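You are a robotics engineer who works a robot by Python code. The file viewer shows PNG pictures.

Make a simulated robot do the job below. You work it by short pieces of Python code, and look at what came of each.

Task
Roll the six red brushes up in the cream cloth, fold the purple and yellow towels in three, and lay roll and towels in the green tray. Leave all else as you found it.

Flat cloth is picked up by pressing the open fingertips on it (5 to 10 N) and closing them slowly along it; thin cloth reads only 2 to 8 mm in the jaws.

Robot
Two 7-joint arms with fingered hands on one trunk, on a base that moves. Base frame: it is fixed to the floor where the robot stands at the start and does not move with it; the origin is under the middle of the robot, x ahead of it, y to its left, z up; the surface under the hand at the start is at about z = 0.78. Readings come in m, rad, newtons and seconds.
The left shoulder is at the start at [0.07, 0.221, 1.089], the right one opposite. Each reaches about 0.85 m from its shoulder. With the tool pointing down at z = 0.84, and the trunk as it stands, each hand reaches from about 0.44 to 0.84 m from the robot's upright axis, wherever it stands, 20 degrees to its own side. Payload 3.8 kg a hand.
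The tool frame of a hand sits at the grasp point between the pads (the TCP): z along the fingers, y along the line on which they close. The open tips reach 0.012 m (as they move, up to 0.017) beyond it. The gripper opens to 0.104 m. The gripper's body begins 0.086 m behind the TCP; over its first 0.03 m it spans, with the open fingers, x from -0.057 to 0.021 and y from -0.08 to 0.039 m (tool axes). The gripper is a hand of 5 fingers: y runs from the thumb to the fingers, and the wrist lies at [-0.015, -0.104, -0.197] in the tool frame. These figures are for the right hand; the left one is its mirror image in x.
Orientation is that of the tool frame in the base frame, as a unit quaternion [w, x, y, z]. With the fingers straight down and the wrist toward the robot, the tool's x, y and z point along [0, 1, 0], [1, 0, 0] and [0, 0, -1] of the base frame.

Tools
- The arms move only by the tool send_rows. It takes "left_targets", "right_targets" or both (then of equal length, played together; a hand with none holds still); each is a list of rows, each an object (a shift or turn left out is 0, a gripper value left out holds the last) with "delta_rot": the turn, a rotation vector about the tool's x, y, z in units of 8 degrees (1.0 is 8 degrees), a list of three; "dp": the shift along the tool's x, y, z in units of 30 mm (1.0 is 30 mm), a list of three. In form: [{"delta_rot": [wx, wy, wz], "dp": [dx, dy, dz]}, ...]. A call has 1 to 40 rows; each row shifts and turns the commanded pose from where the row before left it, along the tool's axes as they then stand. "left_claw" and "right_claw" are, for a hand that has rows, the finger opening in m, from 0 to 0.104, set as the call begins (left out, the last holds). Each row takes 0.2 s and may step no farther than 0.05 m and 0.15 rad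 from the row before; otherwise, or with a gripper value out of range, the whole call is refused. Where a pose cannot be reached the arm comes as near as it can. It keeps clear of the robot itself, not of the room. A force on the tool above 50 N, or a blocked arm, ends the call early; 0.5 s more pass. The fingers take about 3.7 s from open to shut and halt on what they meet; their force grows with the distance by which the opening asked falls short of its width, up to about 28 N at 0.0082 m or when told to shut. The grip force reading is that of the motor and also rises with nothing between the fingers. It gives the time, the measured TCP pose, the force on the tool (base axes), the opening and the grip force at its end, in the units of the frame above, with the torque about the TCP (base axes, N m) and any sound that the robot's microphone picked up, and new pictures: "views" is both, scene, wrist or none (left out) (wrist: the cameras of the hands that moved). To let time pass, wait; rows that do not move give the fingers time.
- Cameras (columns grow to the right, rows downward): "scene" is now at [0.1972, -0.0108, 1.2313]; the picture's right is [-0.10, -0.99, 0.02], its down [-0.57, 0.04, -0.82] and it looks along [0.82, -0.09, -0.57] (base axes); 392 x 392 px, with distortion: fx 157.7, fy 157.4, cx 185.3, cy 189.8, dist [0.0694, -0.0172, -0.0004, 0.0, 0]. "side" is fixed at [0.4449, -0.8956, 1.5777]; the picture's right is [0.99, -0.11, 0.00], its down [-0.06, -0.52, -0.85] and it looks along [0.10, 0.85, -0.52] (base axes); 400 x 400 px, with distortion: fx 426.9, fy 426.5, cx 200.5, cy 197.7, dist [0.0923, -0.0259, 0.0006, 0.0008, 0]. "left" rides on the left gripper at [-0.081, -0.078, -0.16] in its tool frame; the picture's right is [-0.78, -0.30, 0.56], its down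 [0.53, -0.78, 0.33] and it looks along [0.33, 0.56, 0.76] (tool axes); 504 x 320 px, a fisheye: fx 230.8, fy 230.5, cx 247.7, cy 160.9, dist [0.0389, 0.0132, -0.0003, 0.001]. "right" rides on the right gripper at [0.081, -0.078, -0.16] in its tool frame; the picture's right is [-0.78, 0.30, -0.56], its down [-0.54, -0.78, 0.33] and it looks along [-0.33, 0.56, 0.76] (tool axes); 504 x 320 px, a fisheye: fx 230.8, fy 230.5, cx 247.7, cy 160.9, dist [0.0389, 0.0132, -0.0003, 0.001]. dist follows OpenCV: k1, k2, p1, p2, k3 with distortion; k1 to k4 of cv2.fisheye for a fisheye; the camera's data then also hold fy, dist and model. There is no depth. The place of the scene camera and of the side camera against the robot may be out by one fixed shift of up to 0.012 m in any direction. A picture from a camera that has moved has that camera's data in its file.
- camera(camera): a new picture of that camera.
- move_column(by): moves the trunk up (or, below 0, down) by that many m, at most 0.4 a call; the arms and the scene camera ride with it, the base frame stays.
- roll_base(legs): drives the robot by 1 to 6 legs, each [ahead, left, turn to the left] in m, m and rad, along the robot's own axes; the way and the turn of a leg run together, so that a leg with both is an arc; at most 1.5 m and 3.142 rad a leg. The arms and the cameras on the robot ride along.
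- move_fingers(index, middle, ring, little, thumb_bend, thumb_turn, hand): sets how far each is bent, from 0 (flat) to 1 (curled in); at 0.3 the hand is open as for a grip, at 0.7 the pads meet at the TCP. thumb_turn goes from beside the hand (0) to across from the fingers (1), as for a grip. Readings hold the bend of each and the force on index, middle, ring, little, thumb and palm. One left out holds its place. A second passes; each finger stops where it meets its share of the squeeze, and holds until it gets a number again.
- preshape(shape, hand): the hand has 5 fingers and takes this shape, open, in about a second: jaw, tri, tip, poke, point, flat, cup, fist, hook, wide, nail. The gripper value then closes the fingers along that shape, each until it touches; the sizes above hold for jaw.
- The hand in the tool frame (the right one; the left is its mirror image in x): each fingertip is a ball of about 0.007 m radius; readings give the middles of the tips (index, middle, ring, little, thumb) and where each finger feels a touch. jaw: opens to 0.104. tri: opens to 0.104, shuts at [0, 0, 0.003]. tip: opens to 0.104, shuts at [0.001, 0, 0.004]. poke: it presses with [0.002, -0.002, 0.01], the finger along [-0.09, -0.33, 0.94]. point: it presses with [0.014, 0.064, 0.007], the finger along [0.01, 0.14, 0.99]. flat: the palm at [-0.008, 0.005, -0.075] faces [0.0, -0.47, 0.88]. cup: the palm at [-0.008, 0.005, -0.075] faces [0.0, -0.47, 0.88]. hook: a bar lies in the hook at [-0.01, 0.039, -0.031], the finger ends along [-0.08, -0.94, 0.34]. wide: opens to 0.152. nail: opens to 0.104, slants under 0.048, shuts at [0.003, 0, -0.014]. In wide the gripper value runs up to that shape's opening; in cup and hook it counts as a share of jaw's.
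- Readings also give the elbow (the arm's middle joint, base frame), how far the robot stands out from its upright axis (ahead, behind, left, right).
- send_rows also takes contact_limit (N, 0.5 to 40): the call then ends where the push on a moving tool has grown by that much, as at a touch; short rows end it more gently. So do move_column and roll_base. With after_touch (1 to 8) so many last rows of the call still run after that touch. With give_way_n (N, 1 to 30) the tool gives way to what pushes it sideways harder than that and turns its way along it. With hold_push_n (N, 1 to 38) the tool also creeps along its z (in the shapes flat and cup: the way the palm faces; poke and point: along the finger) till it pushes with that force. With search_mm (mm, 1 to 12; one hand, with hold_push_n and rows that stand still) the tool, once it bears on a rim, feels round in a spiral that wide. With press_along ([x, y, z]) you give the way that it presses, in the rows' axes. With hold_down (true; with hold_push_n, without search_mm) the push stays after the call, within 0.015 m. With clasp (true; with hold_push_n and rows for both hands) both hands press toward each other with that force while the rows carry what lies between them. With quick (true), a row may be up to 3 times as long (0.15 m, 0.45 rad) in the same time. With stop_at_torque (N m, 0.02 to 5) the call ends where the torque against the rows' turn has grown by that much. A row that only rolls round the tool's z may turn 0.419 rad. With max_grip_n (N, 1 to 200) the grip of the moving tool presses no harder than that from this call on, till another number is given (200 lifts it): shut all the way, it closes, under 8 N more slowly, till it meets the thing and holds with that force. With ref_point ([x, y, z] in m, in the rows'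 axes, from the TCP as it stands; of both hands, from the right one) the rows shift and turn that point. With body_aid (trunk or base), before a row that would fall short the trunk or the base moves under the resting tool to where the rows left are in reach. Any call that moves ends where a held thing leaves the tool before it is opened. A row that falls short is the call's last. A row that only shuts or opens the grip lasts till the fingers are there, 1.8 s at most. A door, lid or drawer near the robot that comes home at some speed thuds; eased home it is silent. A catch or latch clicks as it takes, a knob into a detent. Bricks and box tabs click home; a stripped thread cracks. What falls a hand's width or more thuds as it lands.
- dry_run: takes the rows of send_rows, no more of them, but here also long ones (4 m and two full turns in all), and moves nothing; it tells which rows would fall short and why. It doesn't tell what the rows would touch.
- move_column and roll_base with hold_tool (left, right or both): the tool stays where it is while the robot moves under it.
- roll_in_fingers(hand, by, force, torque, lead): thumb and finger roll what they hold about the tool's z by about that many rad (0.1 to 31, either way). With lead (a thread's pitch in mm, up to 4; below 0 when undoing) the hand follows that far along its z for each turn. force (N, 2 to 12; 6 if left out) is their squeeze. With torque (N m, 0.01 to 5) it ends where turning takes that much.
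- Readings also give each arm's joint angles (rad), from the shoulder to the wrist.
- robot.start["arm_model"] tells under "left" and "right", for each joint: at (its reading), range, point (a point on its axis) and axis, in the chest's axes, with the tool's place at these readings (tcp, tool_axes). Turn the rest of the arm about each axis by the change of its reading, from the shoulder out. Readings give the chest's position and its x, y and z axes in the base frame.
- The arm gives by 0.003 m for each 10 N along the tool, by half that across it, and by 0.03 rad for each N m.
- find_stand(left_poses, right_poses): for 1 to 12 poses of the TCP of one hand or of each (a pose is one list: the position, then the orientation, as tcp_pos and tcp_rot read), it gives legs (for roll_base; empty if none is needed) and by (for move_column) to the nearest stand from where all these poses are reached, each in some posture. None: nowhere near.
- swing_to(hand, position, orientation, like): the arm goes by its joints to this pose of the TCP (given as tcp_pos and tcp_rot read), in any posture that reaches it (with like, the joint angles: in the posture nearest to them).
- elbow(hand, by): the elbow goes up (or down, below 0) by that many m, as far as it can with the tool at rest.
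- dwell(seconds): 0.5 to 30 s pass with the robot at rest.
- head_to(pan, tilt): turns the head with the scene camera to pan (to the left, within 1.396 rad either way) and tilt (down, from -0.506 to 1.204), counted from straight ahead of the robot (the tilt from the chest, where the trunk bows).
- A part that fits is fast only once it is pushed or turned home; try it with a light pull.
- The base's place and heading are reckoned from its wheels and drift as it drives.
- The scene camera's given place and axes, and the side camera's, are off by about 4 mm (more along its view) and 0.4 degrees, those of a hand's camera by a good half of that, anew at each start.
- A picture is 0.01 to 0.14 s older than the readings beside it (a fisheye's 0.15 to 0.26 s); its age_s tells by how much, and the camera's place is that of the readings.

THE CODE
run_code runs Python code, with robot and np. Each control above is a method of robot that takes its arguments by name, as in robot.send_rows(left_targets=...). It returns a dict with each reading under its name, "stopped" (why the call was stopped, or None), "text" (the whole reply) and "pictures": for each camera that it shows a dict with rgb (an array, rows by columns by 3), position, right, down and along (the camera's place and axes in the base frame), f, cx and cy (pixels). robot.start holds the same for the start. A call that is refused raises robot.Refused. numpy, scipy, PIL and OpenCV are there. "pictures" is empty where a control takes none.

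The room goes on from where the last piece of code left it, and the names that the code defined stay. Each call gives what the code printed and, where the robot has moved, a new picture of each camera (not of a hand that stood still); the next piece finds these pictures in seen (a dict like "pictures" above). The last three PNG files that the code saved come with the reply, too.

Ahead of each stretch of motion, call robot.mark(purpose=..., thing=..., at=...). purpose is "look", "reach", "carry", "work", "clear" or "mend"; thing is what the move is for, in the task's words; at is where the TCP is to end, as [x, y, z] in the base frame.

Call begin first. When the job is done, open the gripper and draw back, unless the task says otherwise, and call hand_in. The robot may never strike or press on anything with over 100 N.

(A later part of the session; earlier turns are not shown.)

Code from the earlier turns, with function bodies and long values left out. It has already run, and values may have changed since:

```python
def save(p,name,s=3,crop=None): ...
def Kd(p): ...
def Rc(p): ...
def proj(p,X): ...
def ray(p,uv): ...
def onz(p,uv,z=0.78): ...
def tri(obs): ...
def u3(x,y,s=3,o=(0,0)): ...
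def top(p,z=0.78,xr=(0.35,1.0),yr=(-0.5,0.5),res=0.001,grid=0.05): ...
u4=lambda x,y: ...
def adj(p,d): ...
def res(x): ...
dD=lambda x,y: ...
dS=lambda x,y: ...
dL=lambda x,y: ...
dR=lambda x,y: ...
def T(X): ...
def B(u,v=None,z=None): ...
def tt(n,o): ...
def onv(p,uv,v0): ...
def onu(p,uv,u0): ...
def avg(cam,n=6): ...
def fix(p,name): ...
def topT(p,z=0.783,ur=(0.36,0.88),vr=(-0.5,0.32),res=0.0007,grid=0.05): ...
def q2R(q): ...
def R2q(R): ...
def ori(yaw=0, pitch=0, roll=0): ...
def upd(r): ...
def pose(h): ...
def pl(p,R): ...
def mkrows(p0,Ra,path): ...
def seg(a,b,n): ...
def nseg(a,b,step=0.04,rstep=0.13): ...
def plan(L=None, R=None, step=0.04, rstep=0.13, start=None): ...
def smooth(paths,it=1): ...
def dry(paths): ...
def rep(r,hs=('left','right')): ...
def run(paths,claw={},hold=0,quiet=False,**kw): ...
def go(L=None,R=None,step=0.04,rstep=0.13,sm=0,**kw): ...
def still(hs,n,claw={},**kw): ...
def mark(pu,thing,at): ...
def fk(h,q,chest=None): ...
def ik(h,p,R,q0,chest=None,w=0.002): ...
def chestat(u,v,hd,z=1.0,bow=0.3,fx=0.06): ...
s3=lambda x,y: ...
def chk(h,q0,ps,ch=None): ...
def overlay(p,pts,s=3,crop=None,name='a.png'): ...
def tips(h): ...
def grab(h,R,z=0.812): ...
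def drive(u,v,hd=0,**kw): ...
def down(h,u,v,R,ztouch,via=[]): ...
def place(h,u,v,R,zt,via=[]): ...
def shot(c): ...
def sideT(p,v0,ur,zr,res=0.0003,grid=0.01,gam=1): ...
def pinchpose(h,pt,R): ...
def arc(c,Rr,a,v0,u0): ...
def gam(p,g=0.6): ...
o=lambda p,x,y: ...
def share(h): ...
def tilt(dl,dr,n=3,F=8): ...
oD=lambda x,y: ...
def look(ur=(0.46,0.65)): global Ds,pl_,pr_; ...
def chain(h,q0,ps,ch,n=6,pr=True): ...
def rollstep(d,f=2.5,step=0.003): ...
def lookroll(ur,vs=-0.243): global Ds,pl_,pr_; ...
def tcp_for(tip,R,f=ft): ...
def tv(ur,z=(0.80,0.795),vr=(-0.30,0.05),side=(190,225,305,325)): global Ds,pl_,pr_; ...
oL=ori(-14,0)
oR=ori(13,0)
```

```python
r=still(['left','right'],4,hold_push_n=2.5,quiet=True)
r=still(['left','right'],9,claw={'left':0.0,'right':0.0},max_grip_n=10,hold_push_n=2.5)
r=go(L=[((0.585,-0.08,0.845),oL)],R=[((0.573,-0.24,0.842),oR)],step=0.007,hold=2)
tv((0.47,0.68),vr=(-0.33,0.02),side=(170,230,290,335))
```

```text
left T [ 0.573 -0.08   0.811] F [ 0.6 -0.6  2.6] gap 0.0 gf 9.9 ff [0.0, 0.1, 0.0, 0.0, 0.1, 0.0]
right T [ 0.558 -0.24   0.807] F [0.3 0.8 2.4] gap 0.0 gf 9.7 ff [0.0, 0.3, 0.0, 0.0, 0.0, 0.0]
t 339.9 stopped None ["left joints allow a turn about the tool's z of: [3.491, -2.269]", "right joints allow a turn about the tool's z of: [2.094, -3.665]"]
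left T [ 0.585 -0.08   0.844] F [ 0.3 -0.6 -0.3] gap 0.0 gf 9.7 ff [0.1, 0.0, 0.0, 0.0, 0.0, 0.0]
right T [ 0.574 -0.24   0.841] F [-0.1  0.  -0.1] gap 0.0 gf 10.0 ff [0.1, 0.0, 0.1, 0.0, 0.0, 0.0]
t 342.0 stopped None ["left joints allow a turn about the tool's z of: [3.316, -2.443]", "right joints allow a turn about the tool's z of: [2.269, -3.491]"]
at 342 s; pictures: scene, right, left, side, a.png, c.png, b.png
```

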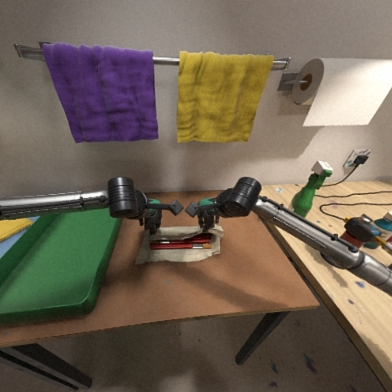

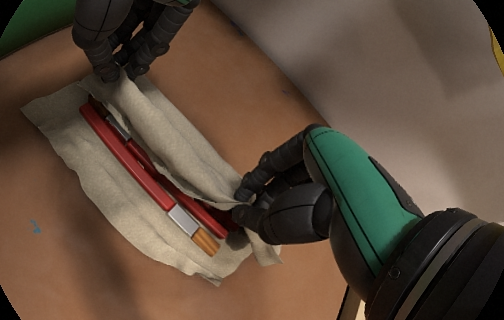

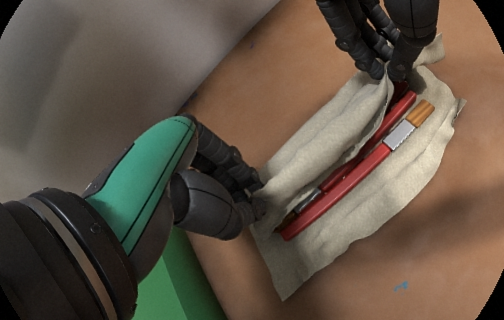

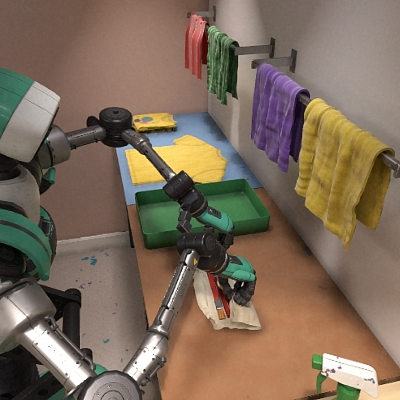

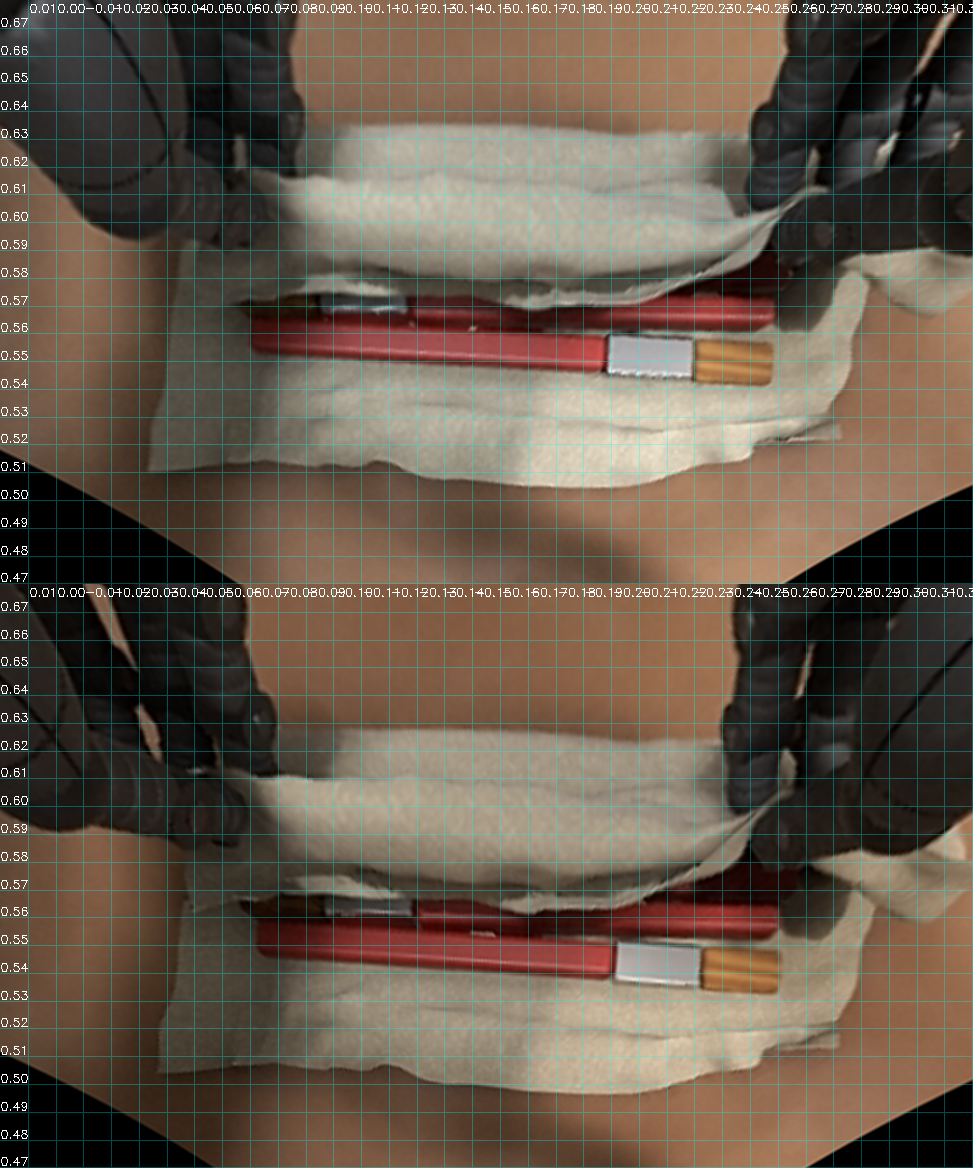

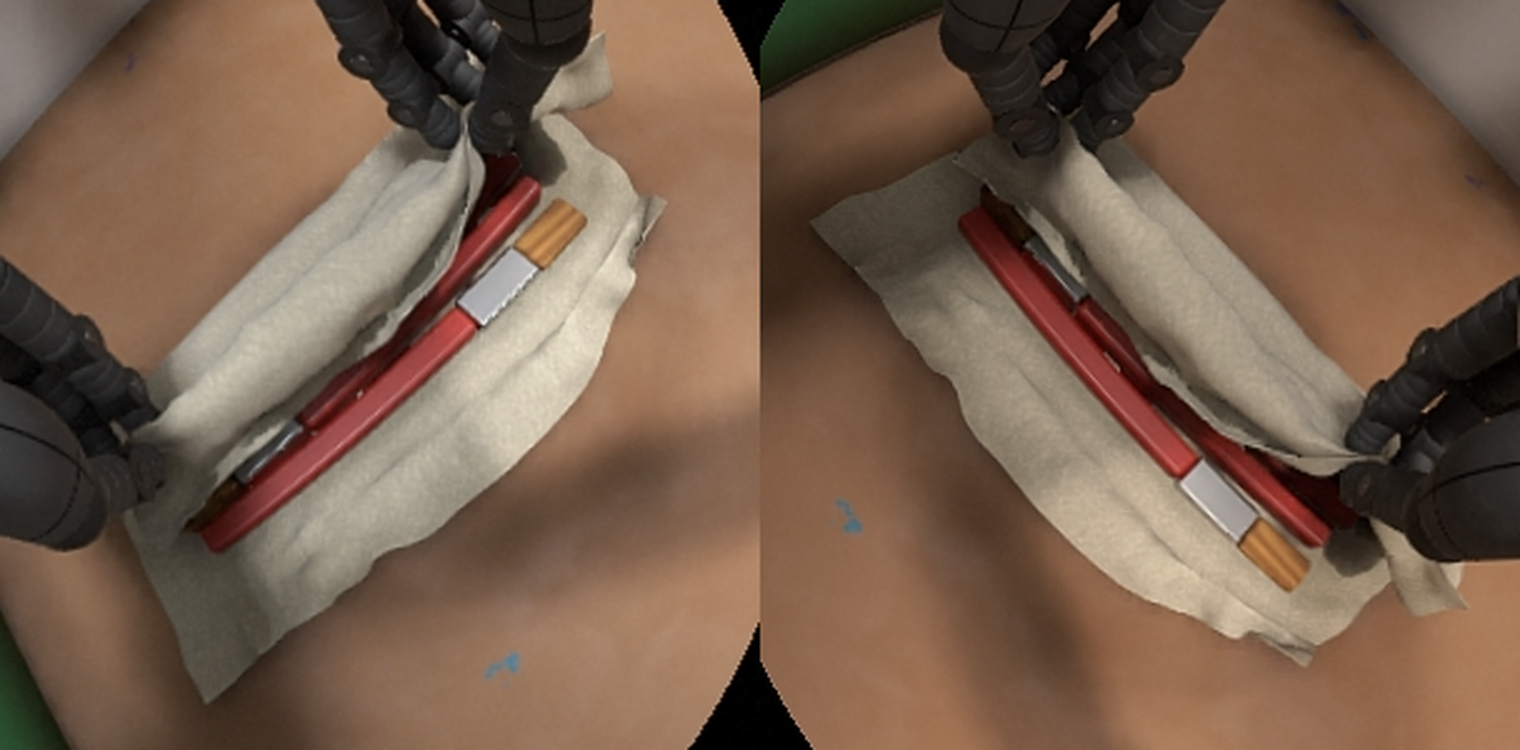

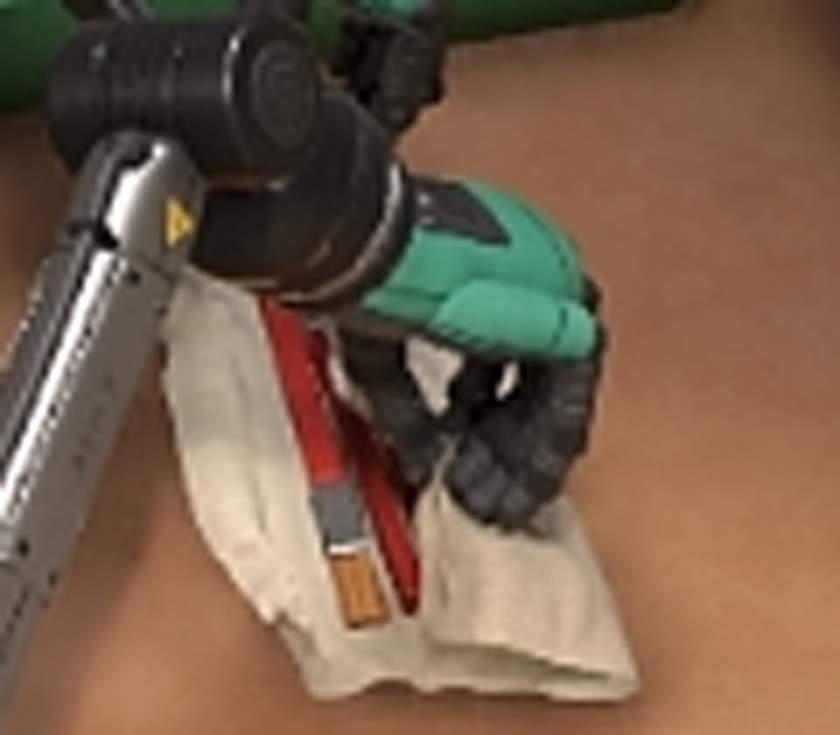

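```python
mark('mend','cream cloth',(0.71,-0.08,0.805))
oL=ori(-14,-6);oR=ori(13,-6)
r=go(L=[((0.62,-0.08,0.862),oL),((0.668,-0.08,0.848),oL),((0.70,-0.08,0.82),oL),((0.71,-0.08,0.806),oL)],R=[((0.62,-0.24,0.866),oR),((0.675,-0.24,0.852),oR),((0.712,-0.24,0.82),oR),((0.724,-0.24,0.802),oR)],step=0.012,sm=1,hold=2)
tv((0.49,0.78),z=(0.792,0.788),vr=(-0.33,0.02),side=(190,220,330,335))
```

```text
left T [ 0.71  -0.081  0.806] F [ 0.4 -0.9  0.2] gap 0.0 gf 9.8 ff [0.0, 0.0, 0.0, 0.0, 0.0, 0.0]
right T [ 0.723 -0.241  0.801] F [-0.8  0.2 -0.1] gap 0.0 gf 10.0 ff [0.0, 0.1, 0.0, 0.0, 0.0, 0.0]
t 346.0 stopped None ["left joints allow a turn about the tool's z of: [1.047, -1.222]", "right joints allow a turn about the tool's z of: [1.396, -0.873]"]
at 346 s; pictures: scene, right, left, side, a.png, c.png, b.png
```

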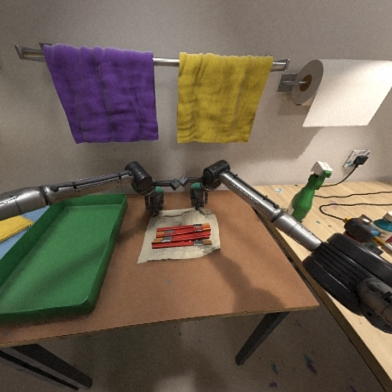

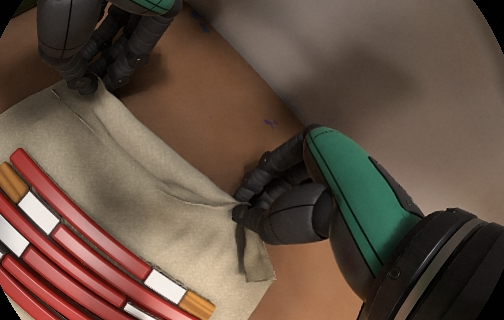

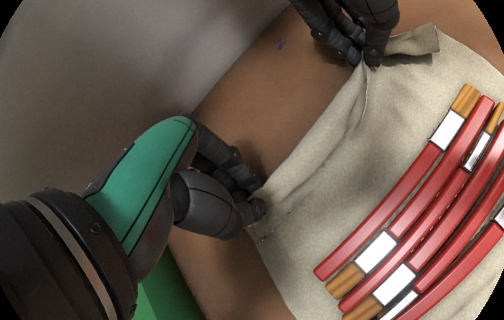

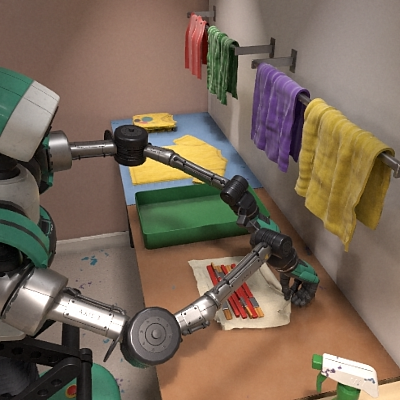

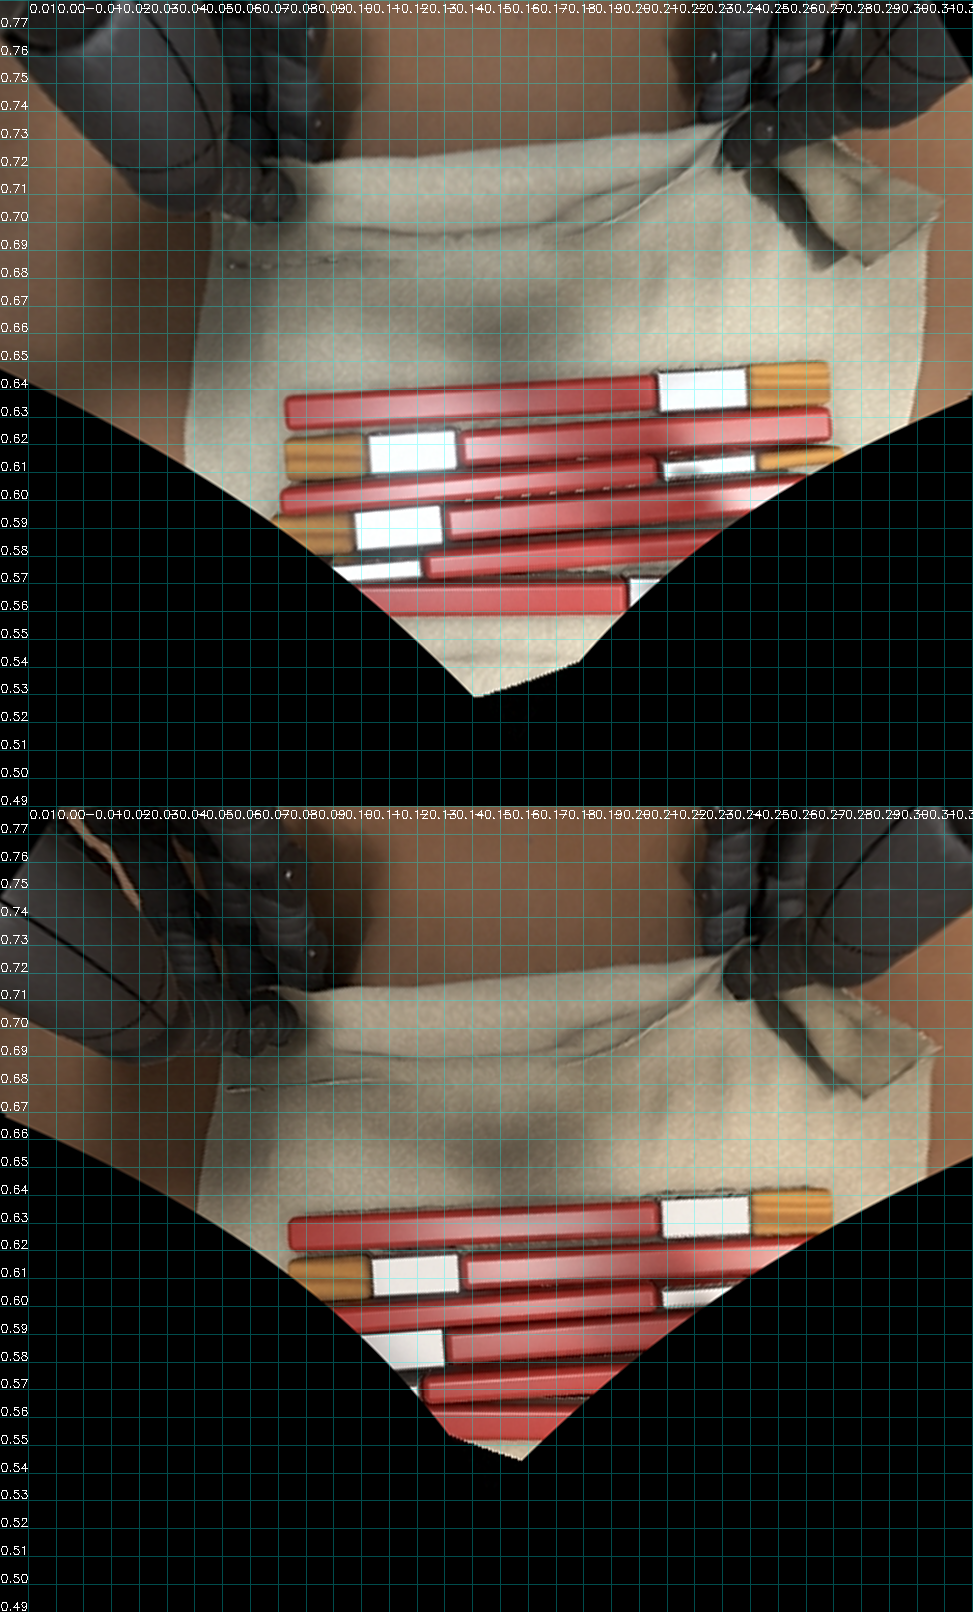

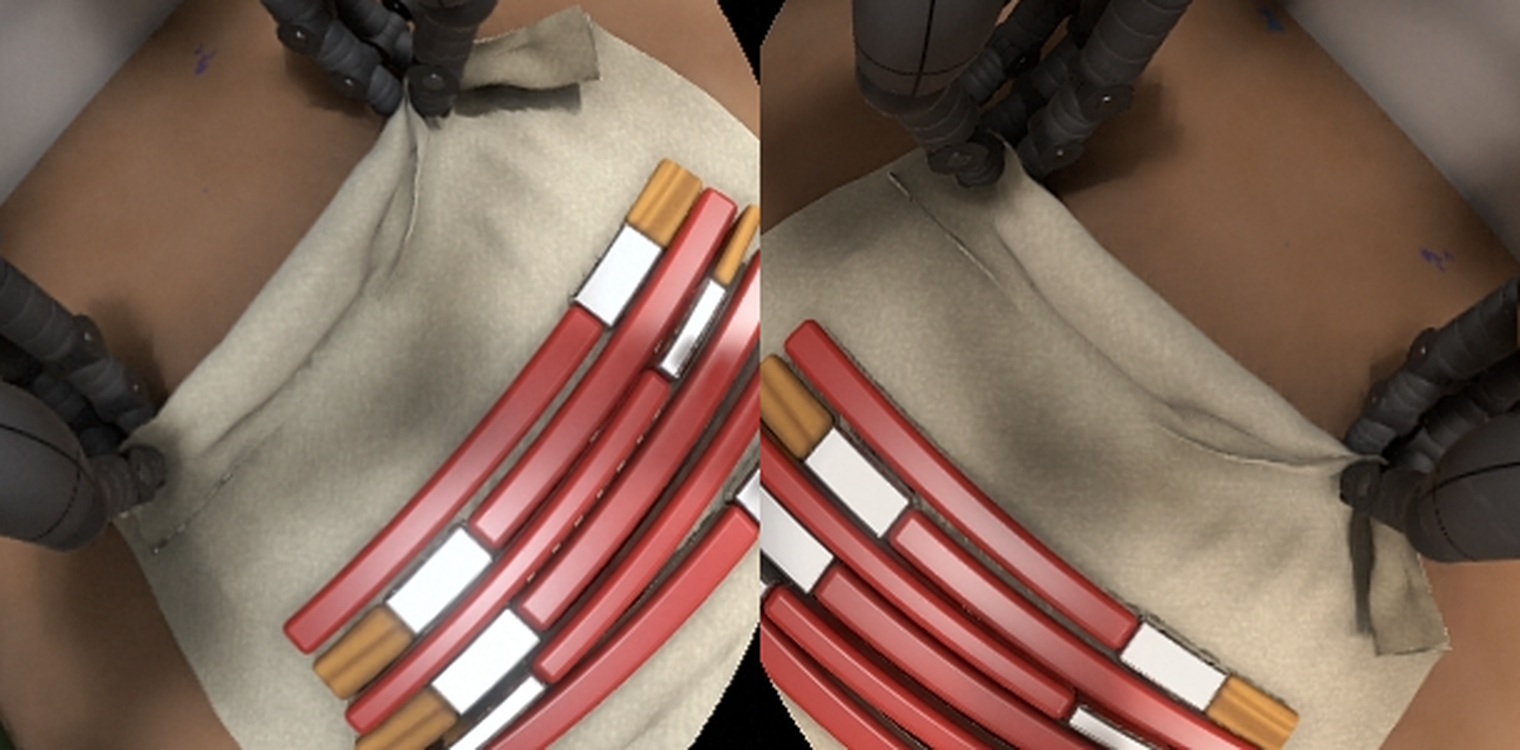

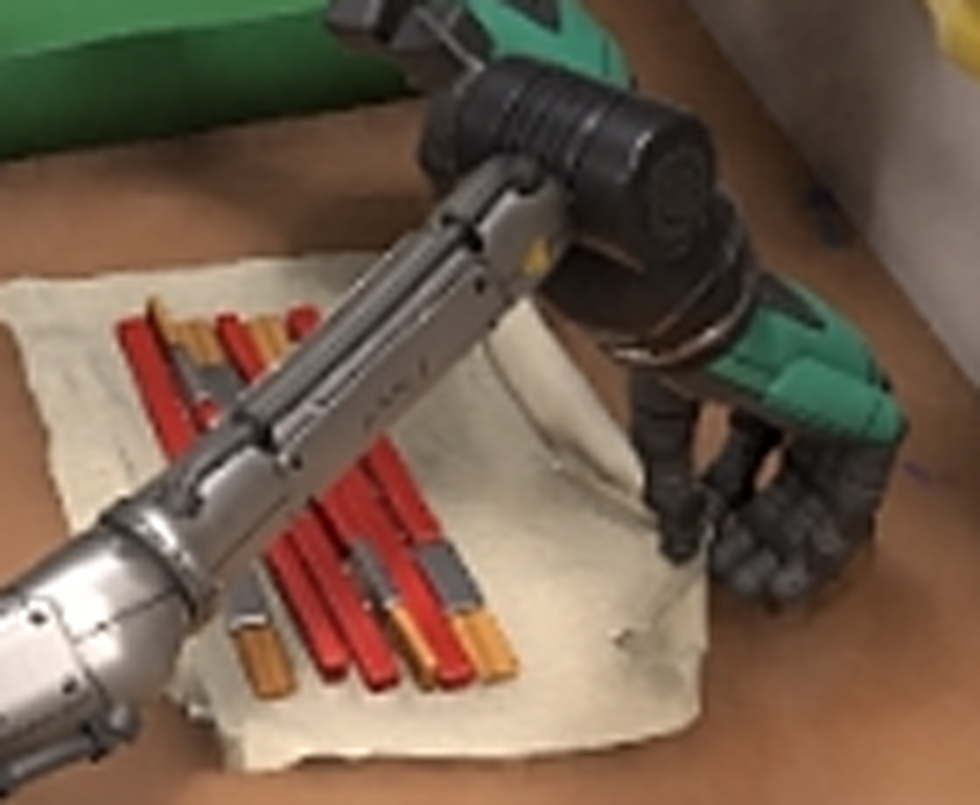

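```python
mark('mend','cream cloth',(0.78,-0.08,0.80))
oL=ori(-14,2);oR=ori(13,2)
r=go(L=[((0.718,-0.082,0.802),oL)],R=[((0.731,-0.239,0.798),oR)],step=0.002,claw={'left':0.022,'right':0.022},hold=3)
tv((0.60,0.80),z=(0.792,0.788),vr=(-0.33,0.02),side=(190,220,330,335))
```

```text
left T [ 0.718 -0.082  0.802] F [ 0.3 -0.5  0.2] gap 0.0216 gf 0.1 ff [0.0, 0.0, 0.0, 0.0, 0.0, 0.0]
right T [ 0.731 -0.238  0.798] F [-0.1 -0.3  0. ] gap 0.0219 gf 0.1 ff [0.1, 0.0, 0.0, 0.1, 0.0, 0.0]
t 347.9 stopped None ["left joints allow a turn about the tool's z of: [1.222, -1.396]", "right joints allow a turn about the tool's z of: [1.571, -1.047]"]
at 348 s; pictures: scene, right, left, side, a.png, c.png, b.png
```

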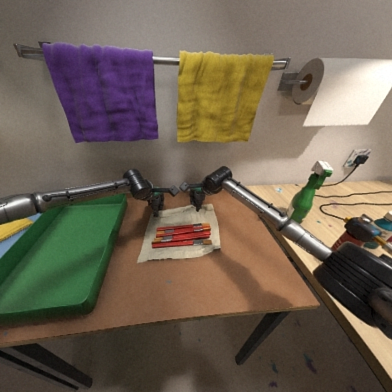

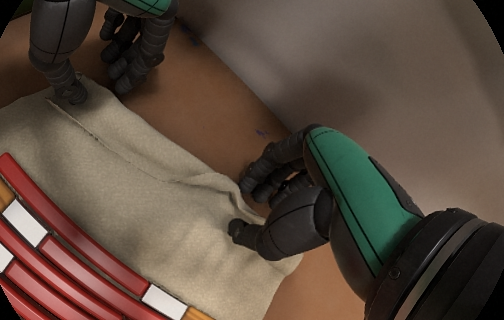

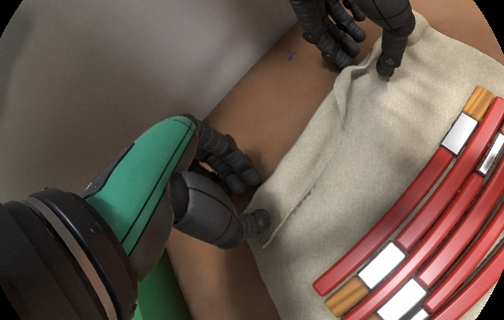

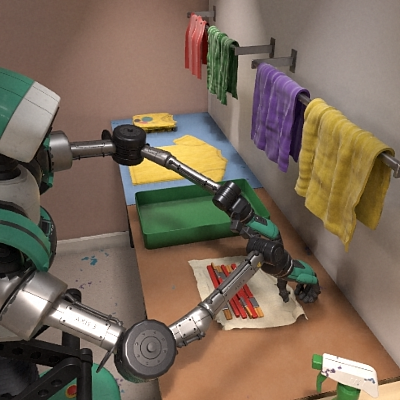

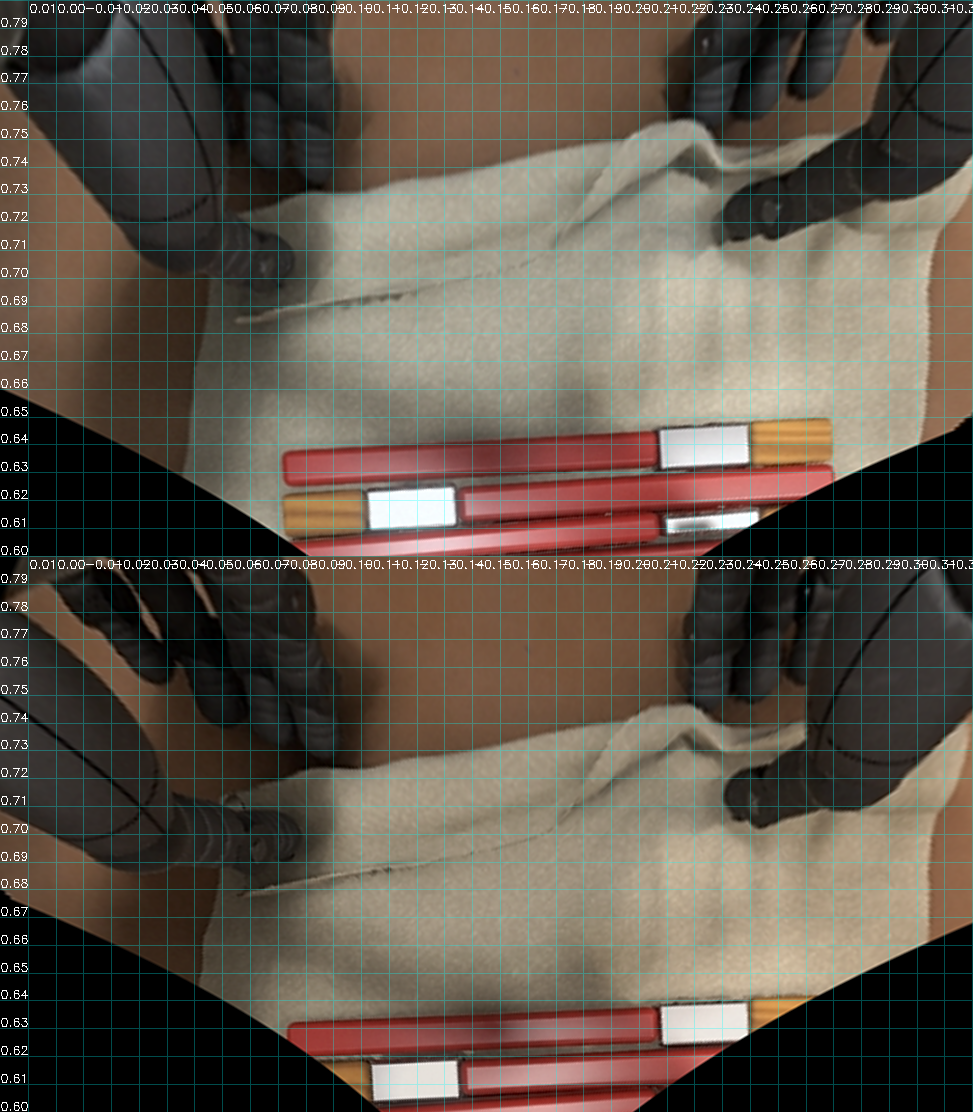

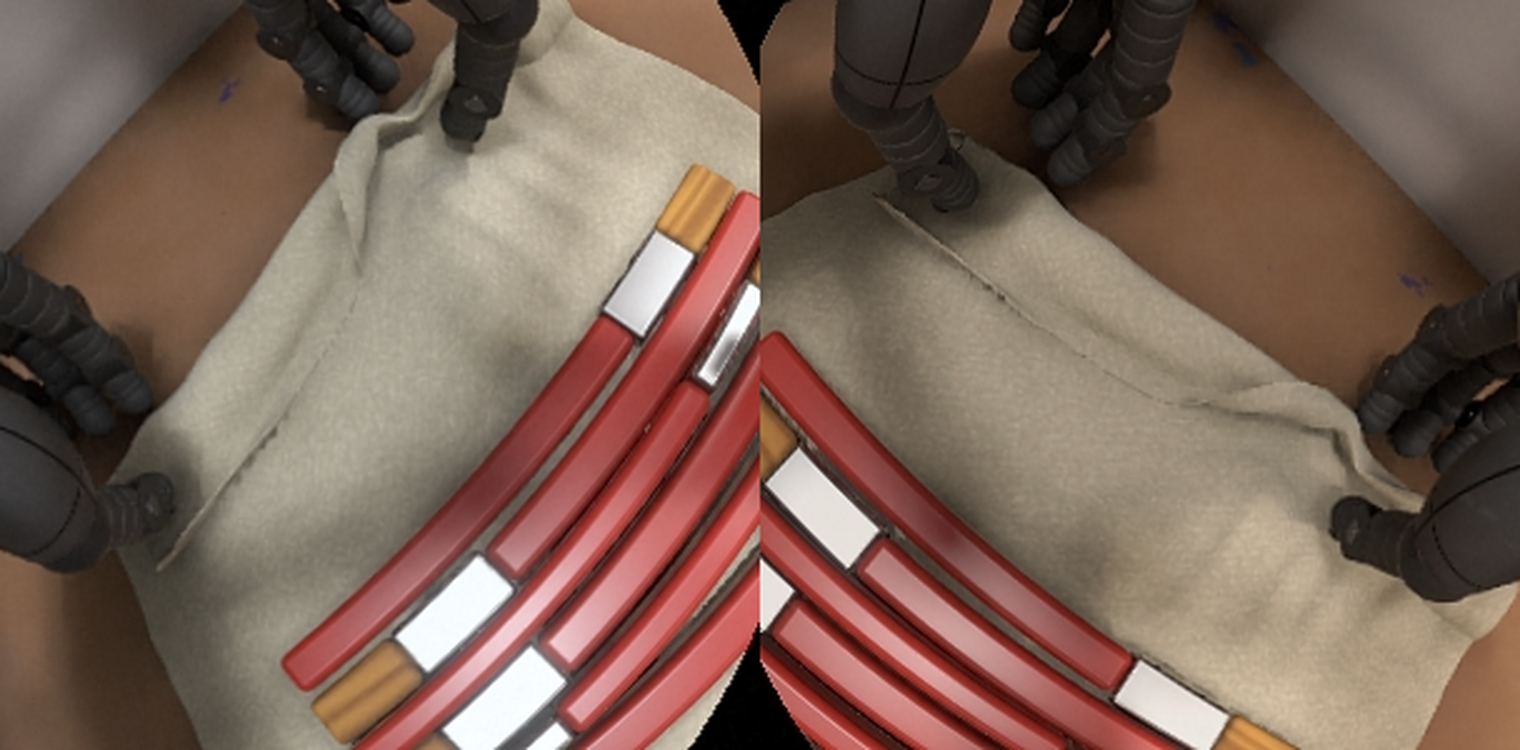

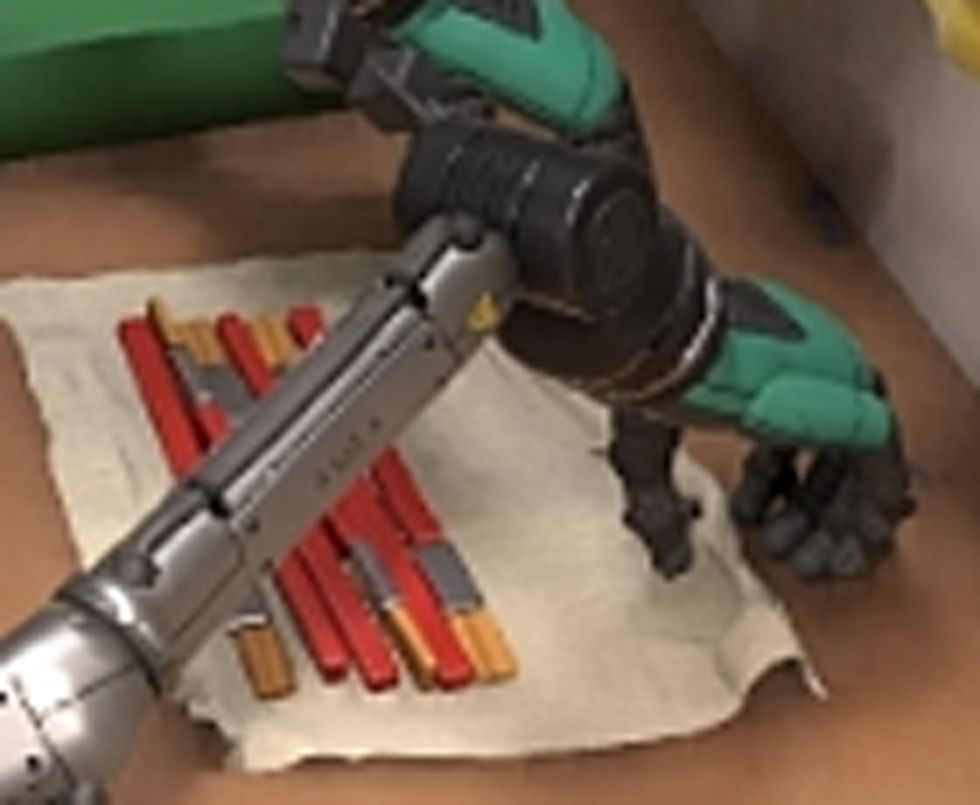

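```python
oL=ori(-14,5);oR=ori(13,5)
pa=plan(L=[((0.735,-0.083,0.8015),oL),((0.797,-0.083,0.801),oL),((0.80,-0.083,0.82),oL)],R=[((0.74,-0.238,0.798),oR),((0.79,-0.238,0.7975),oR),((0.795,-0.238,0.817),oR)],step=0.007)
print(dry(pa)[:200])
r=run(pa,hold=1)
tv((0.62,0.82),z=(0.792,0.788),vr=(-0.33,0.02),side=(190,220,330,335))
```

```text
every row is in reach
left fingertips at the last pose, as now bent (base frame): [[0.823, 0.011, 0.818], [0.825, 0.027, 0.818], [0.826, 0.045, 0.822], [0.829, 0.058, 0.834], [0.786, 0.021, 0.816]]
ri
left T [ 0.801 -0.084  0.82 ] F [ 0.1 -0.3  0. ] gap 0.0219 gf 0.0 ff [0.2, 0.0, 0.0, 0.0, 0.1, 0.1]
right T [ 0.796 -0.238  0.817] F [-0.4 -0.5  0. ] gap 0.0219 gf 0.0 ff [0.0, 0.1, 0.0, 0.1, 0.1, 0.0]
t 351.4 stopped None ["left joints allow a turn about the tool's z of: [0.349, -0.698]", "right joints allow a turn about the tool's z of: [1.047, -0.524]"]
at 351 s; pictures: scene, right, left, side, a.png, c.png, b.png
```

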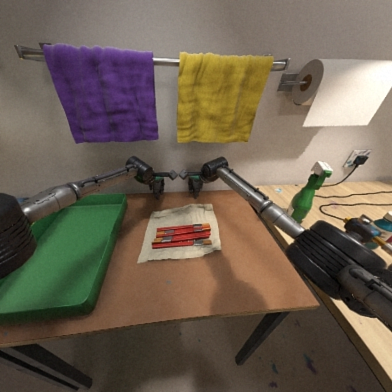

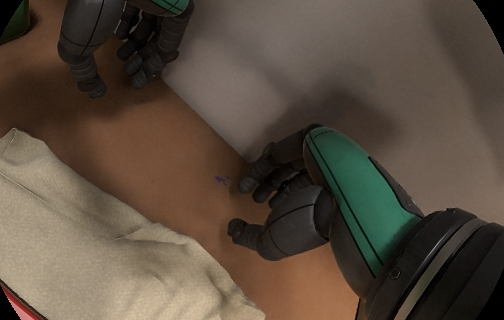

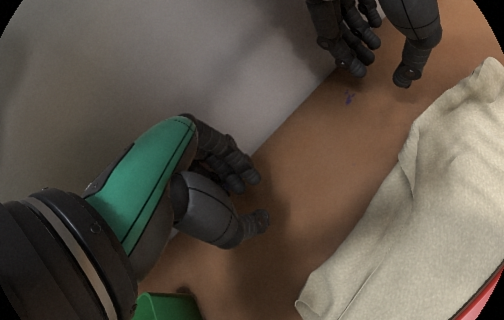

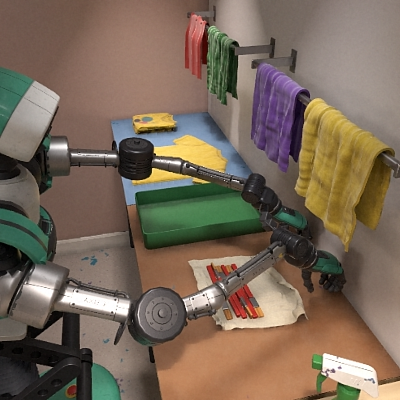

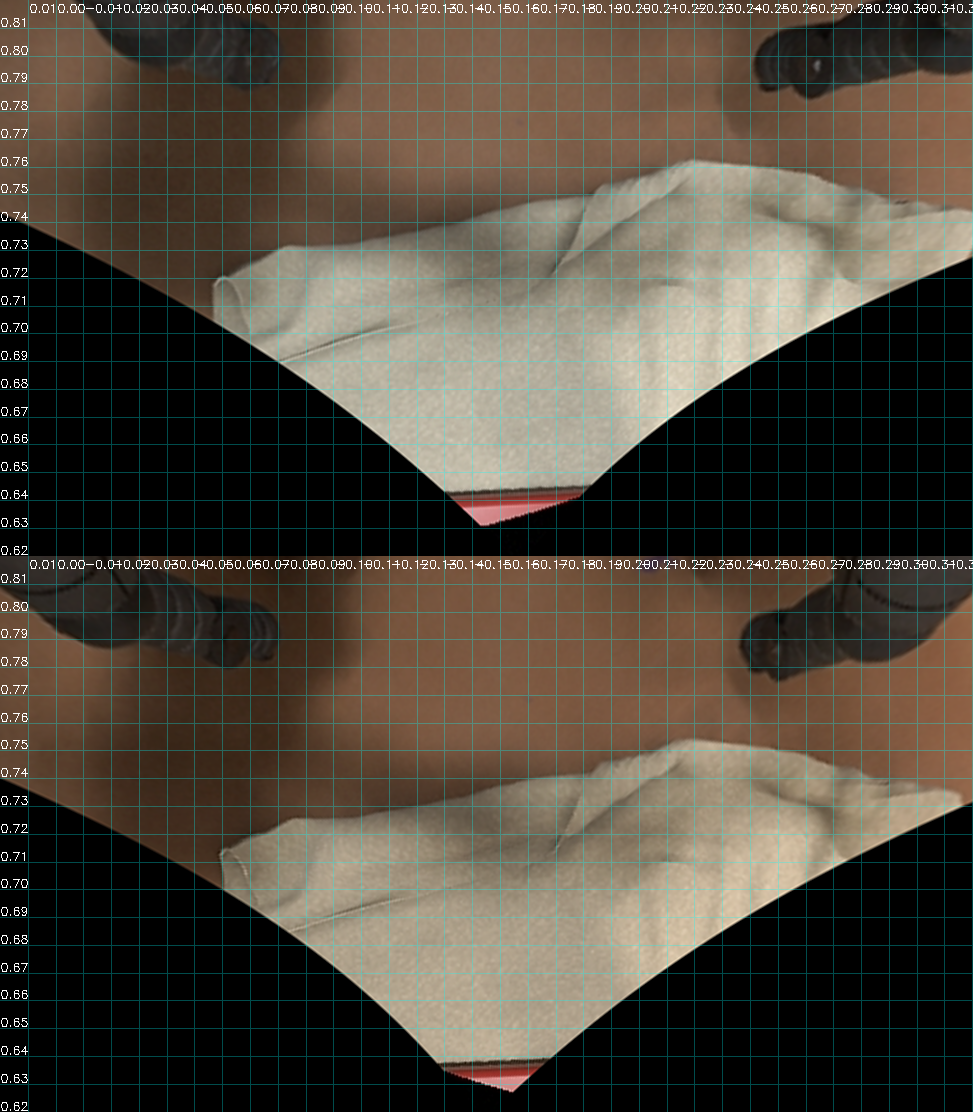

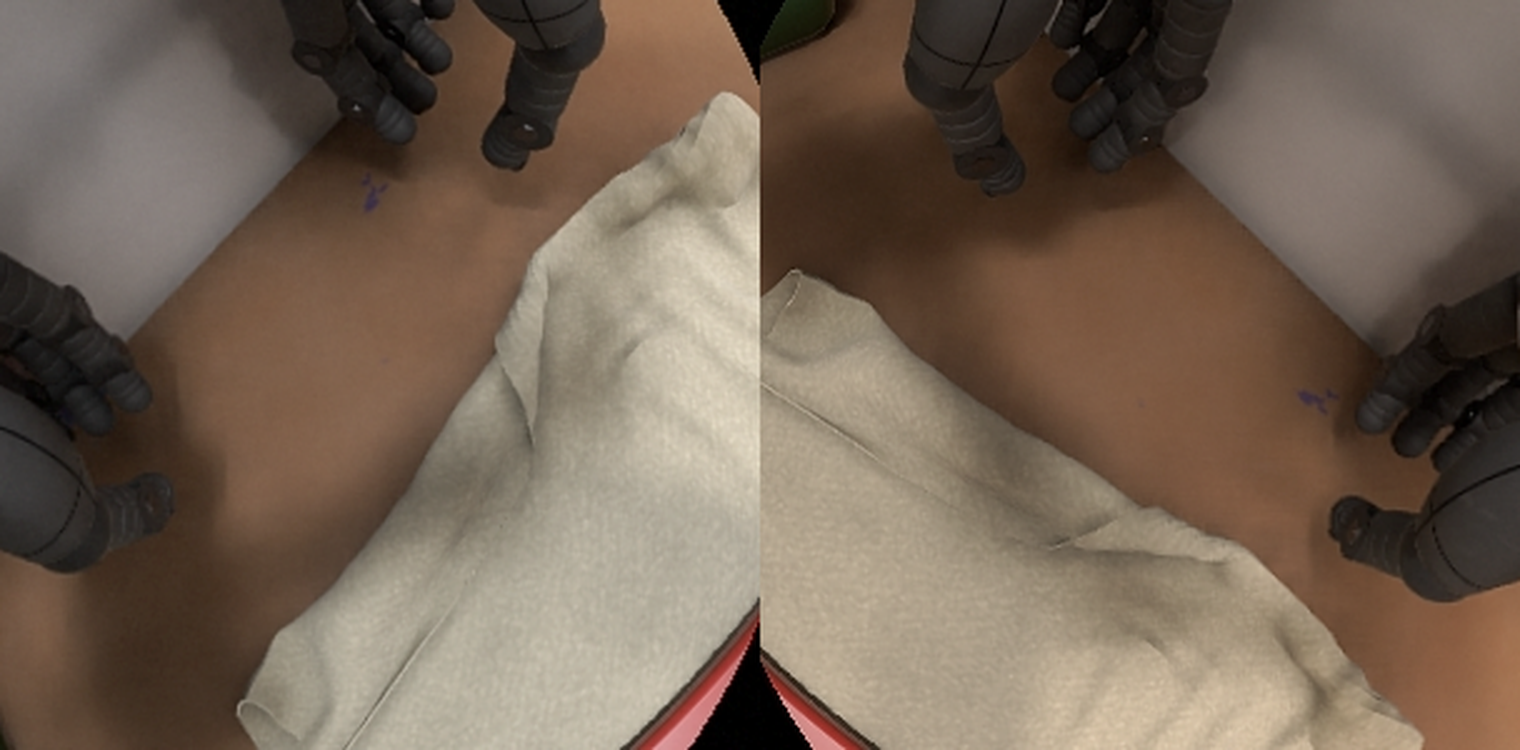

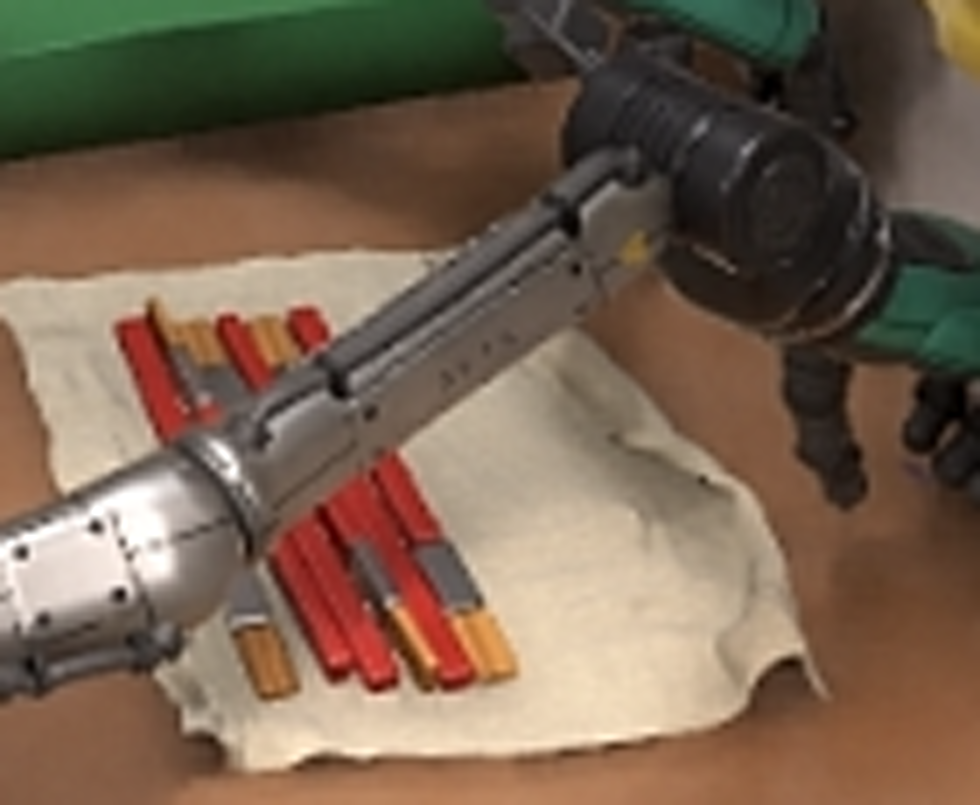

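```python
oL=ori(-14,12)
r=go(L=[((0.76,-0.085,0.83),oL),((0.722,-0.088,0.818),oL),((0.72,-0.088,0.804),oL,0.005)],R=[((0.70,-0.25,0.855),ori(13,3)),((0.58,-0.255,0.855),ori(13,0)),((0.54,-0.25,0.85),ori(13,0))],step=0.025,sm=1,claw={'right':0.04},quiet=True)
r=still(['left'],5,hold_push_n=2.5)
z=T(pose('left')[0])[2]
r=go(L=[((0.76,-0.088,z),oL)],step=0.005,hold_push_n=2.5)
tv((0.48,0.80),z=(0.792,0.788),vr=(-0.33,0.02),side=(190,220,330,335))
```

```text
left T [ 0.72  -0.088  0.802] F [-0.4 -0.2  3.1] gap 0.0221 gf 0.0 ff [0.0, 0.0, 0.0, 0.0, 1.6, 0.0]
t 355.7 stopped None ["left joints allow a turn about the tool's z of: [0.349, -1.571]"]
left T [ 0.759 -0.089  0.802] F [-1.1 -0.4  2.4] gap 0.0228 gf 0.0 ff [0.0, 0.0, 0.0, 0.1, 1.4, 0.1]
t 357.9 stopped None ["left joints allow a turn about the tool's z of: [0.349, -1.222]"]
at 358 s; pictures: scene, right, left, side, a.png, c.png, b.png
```

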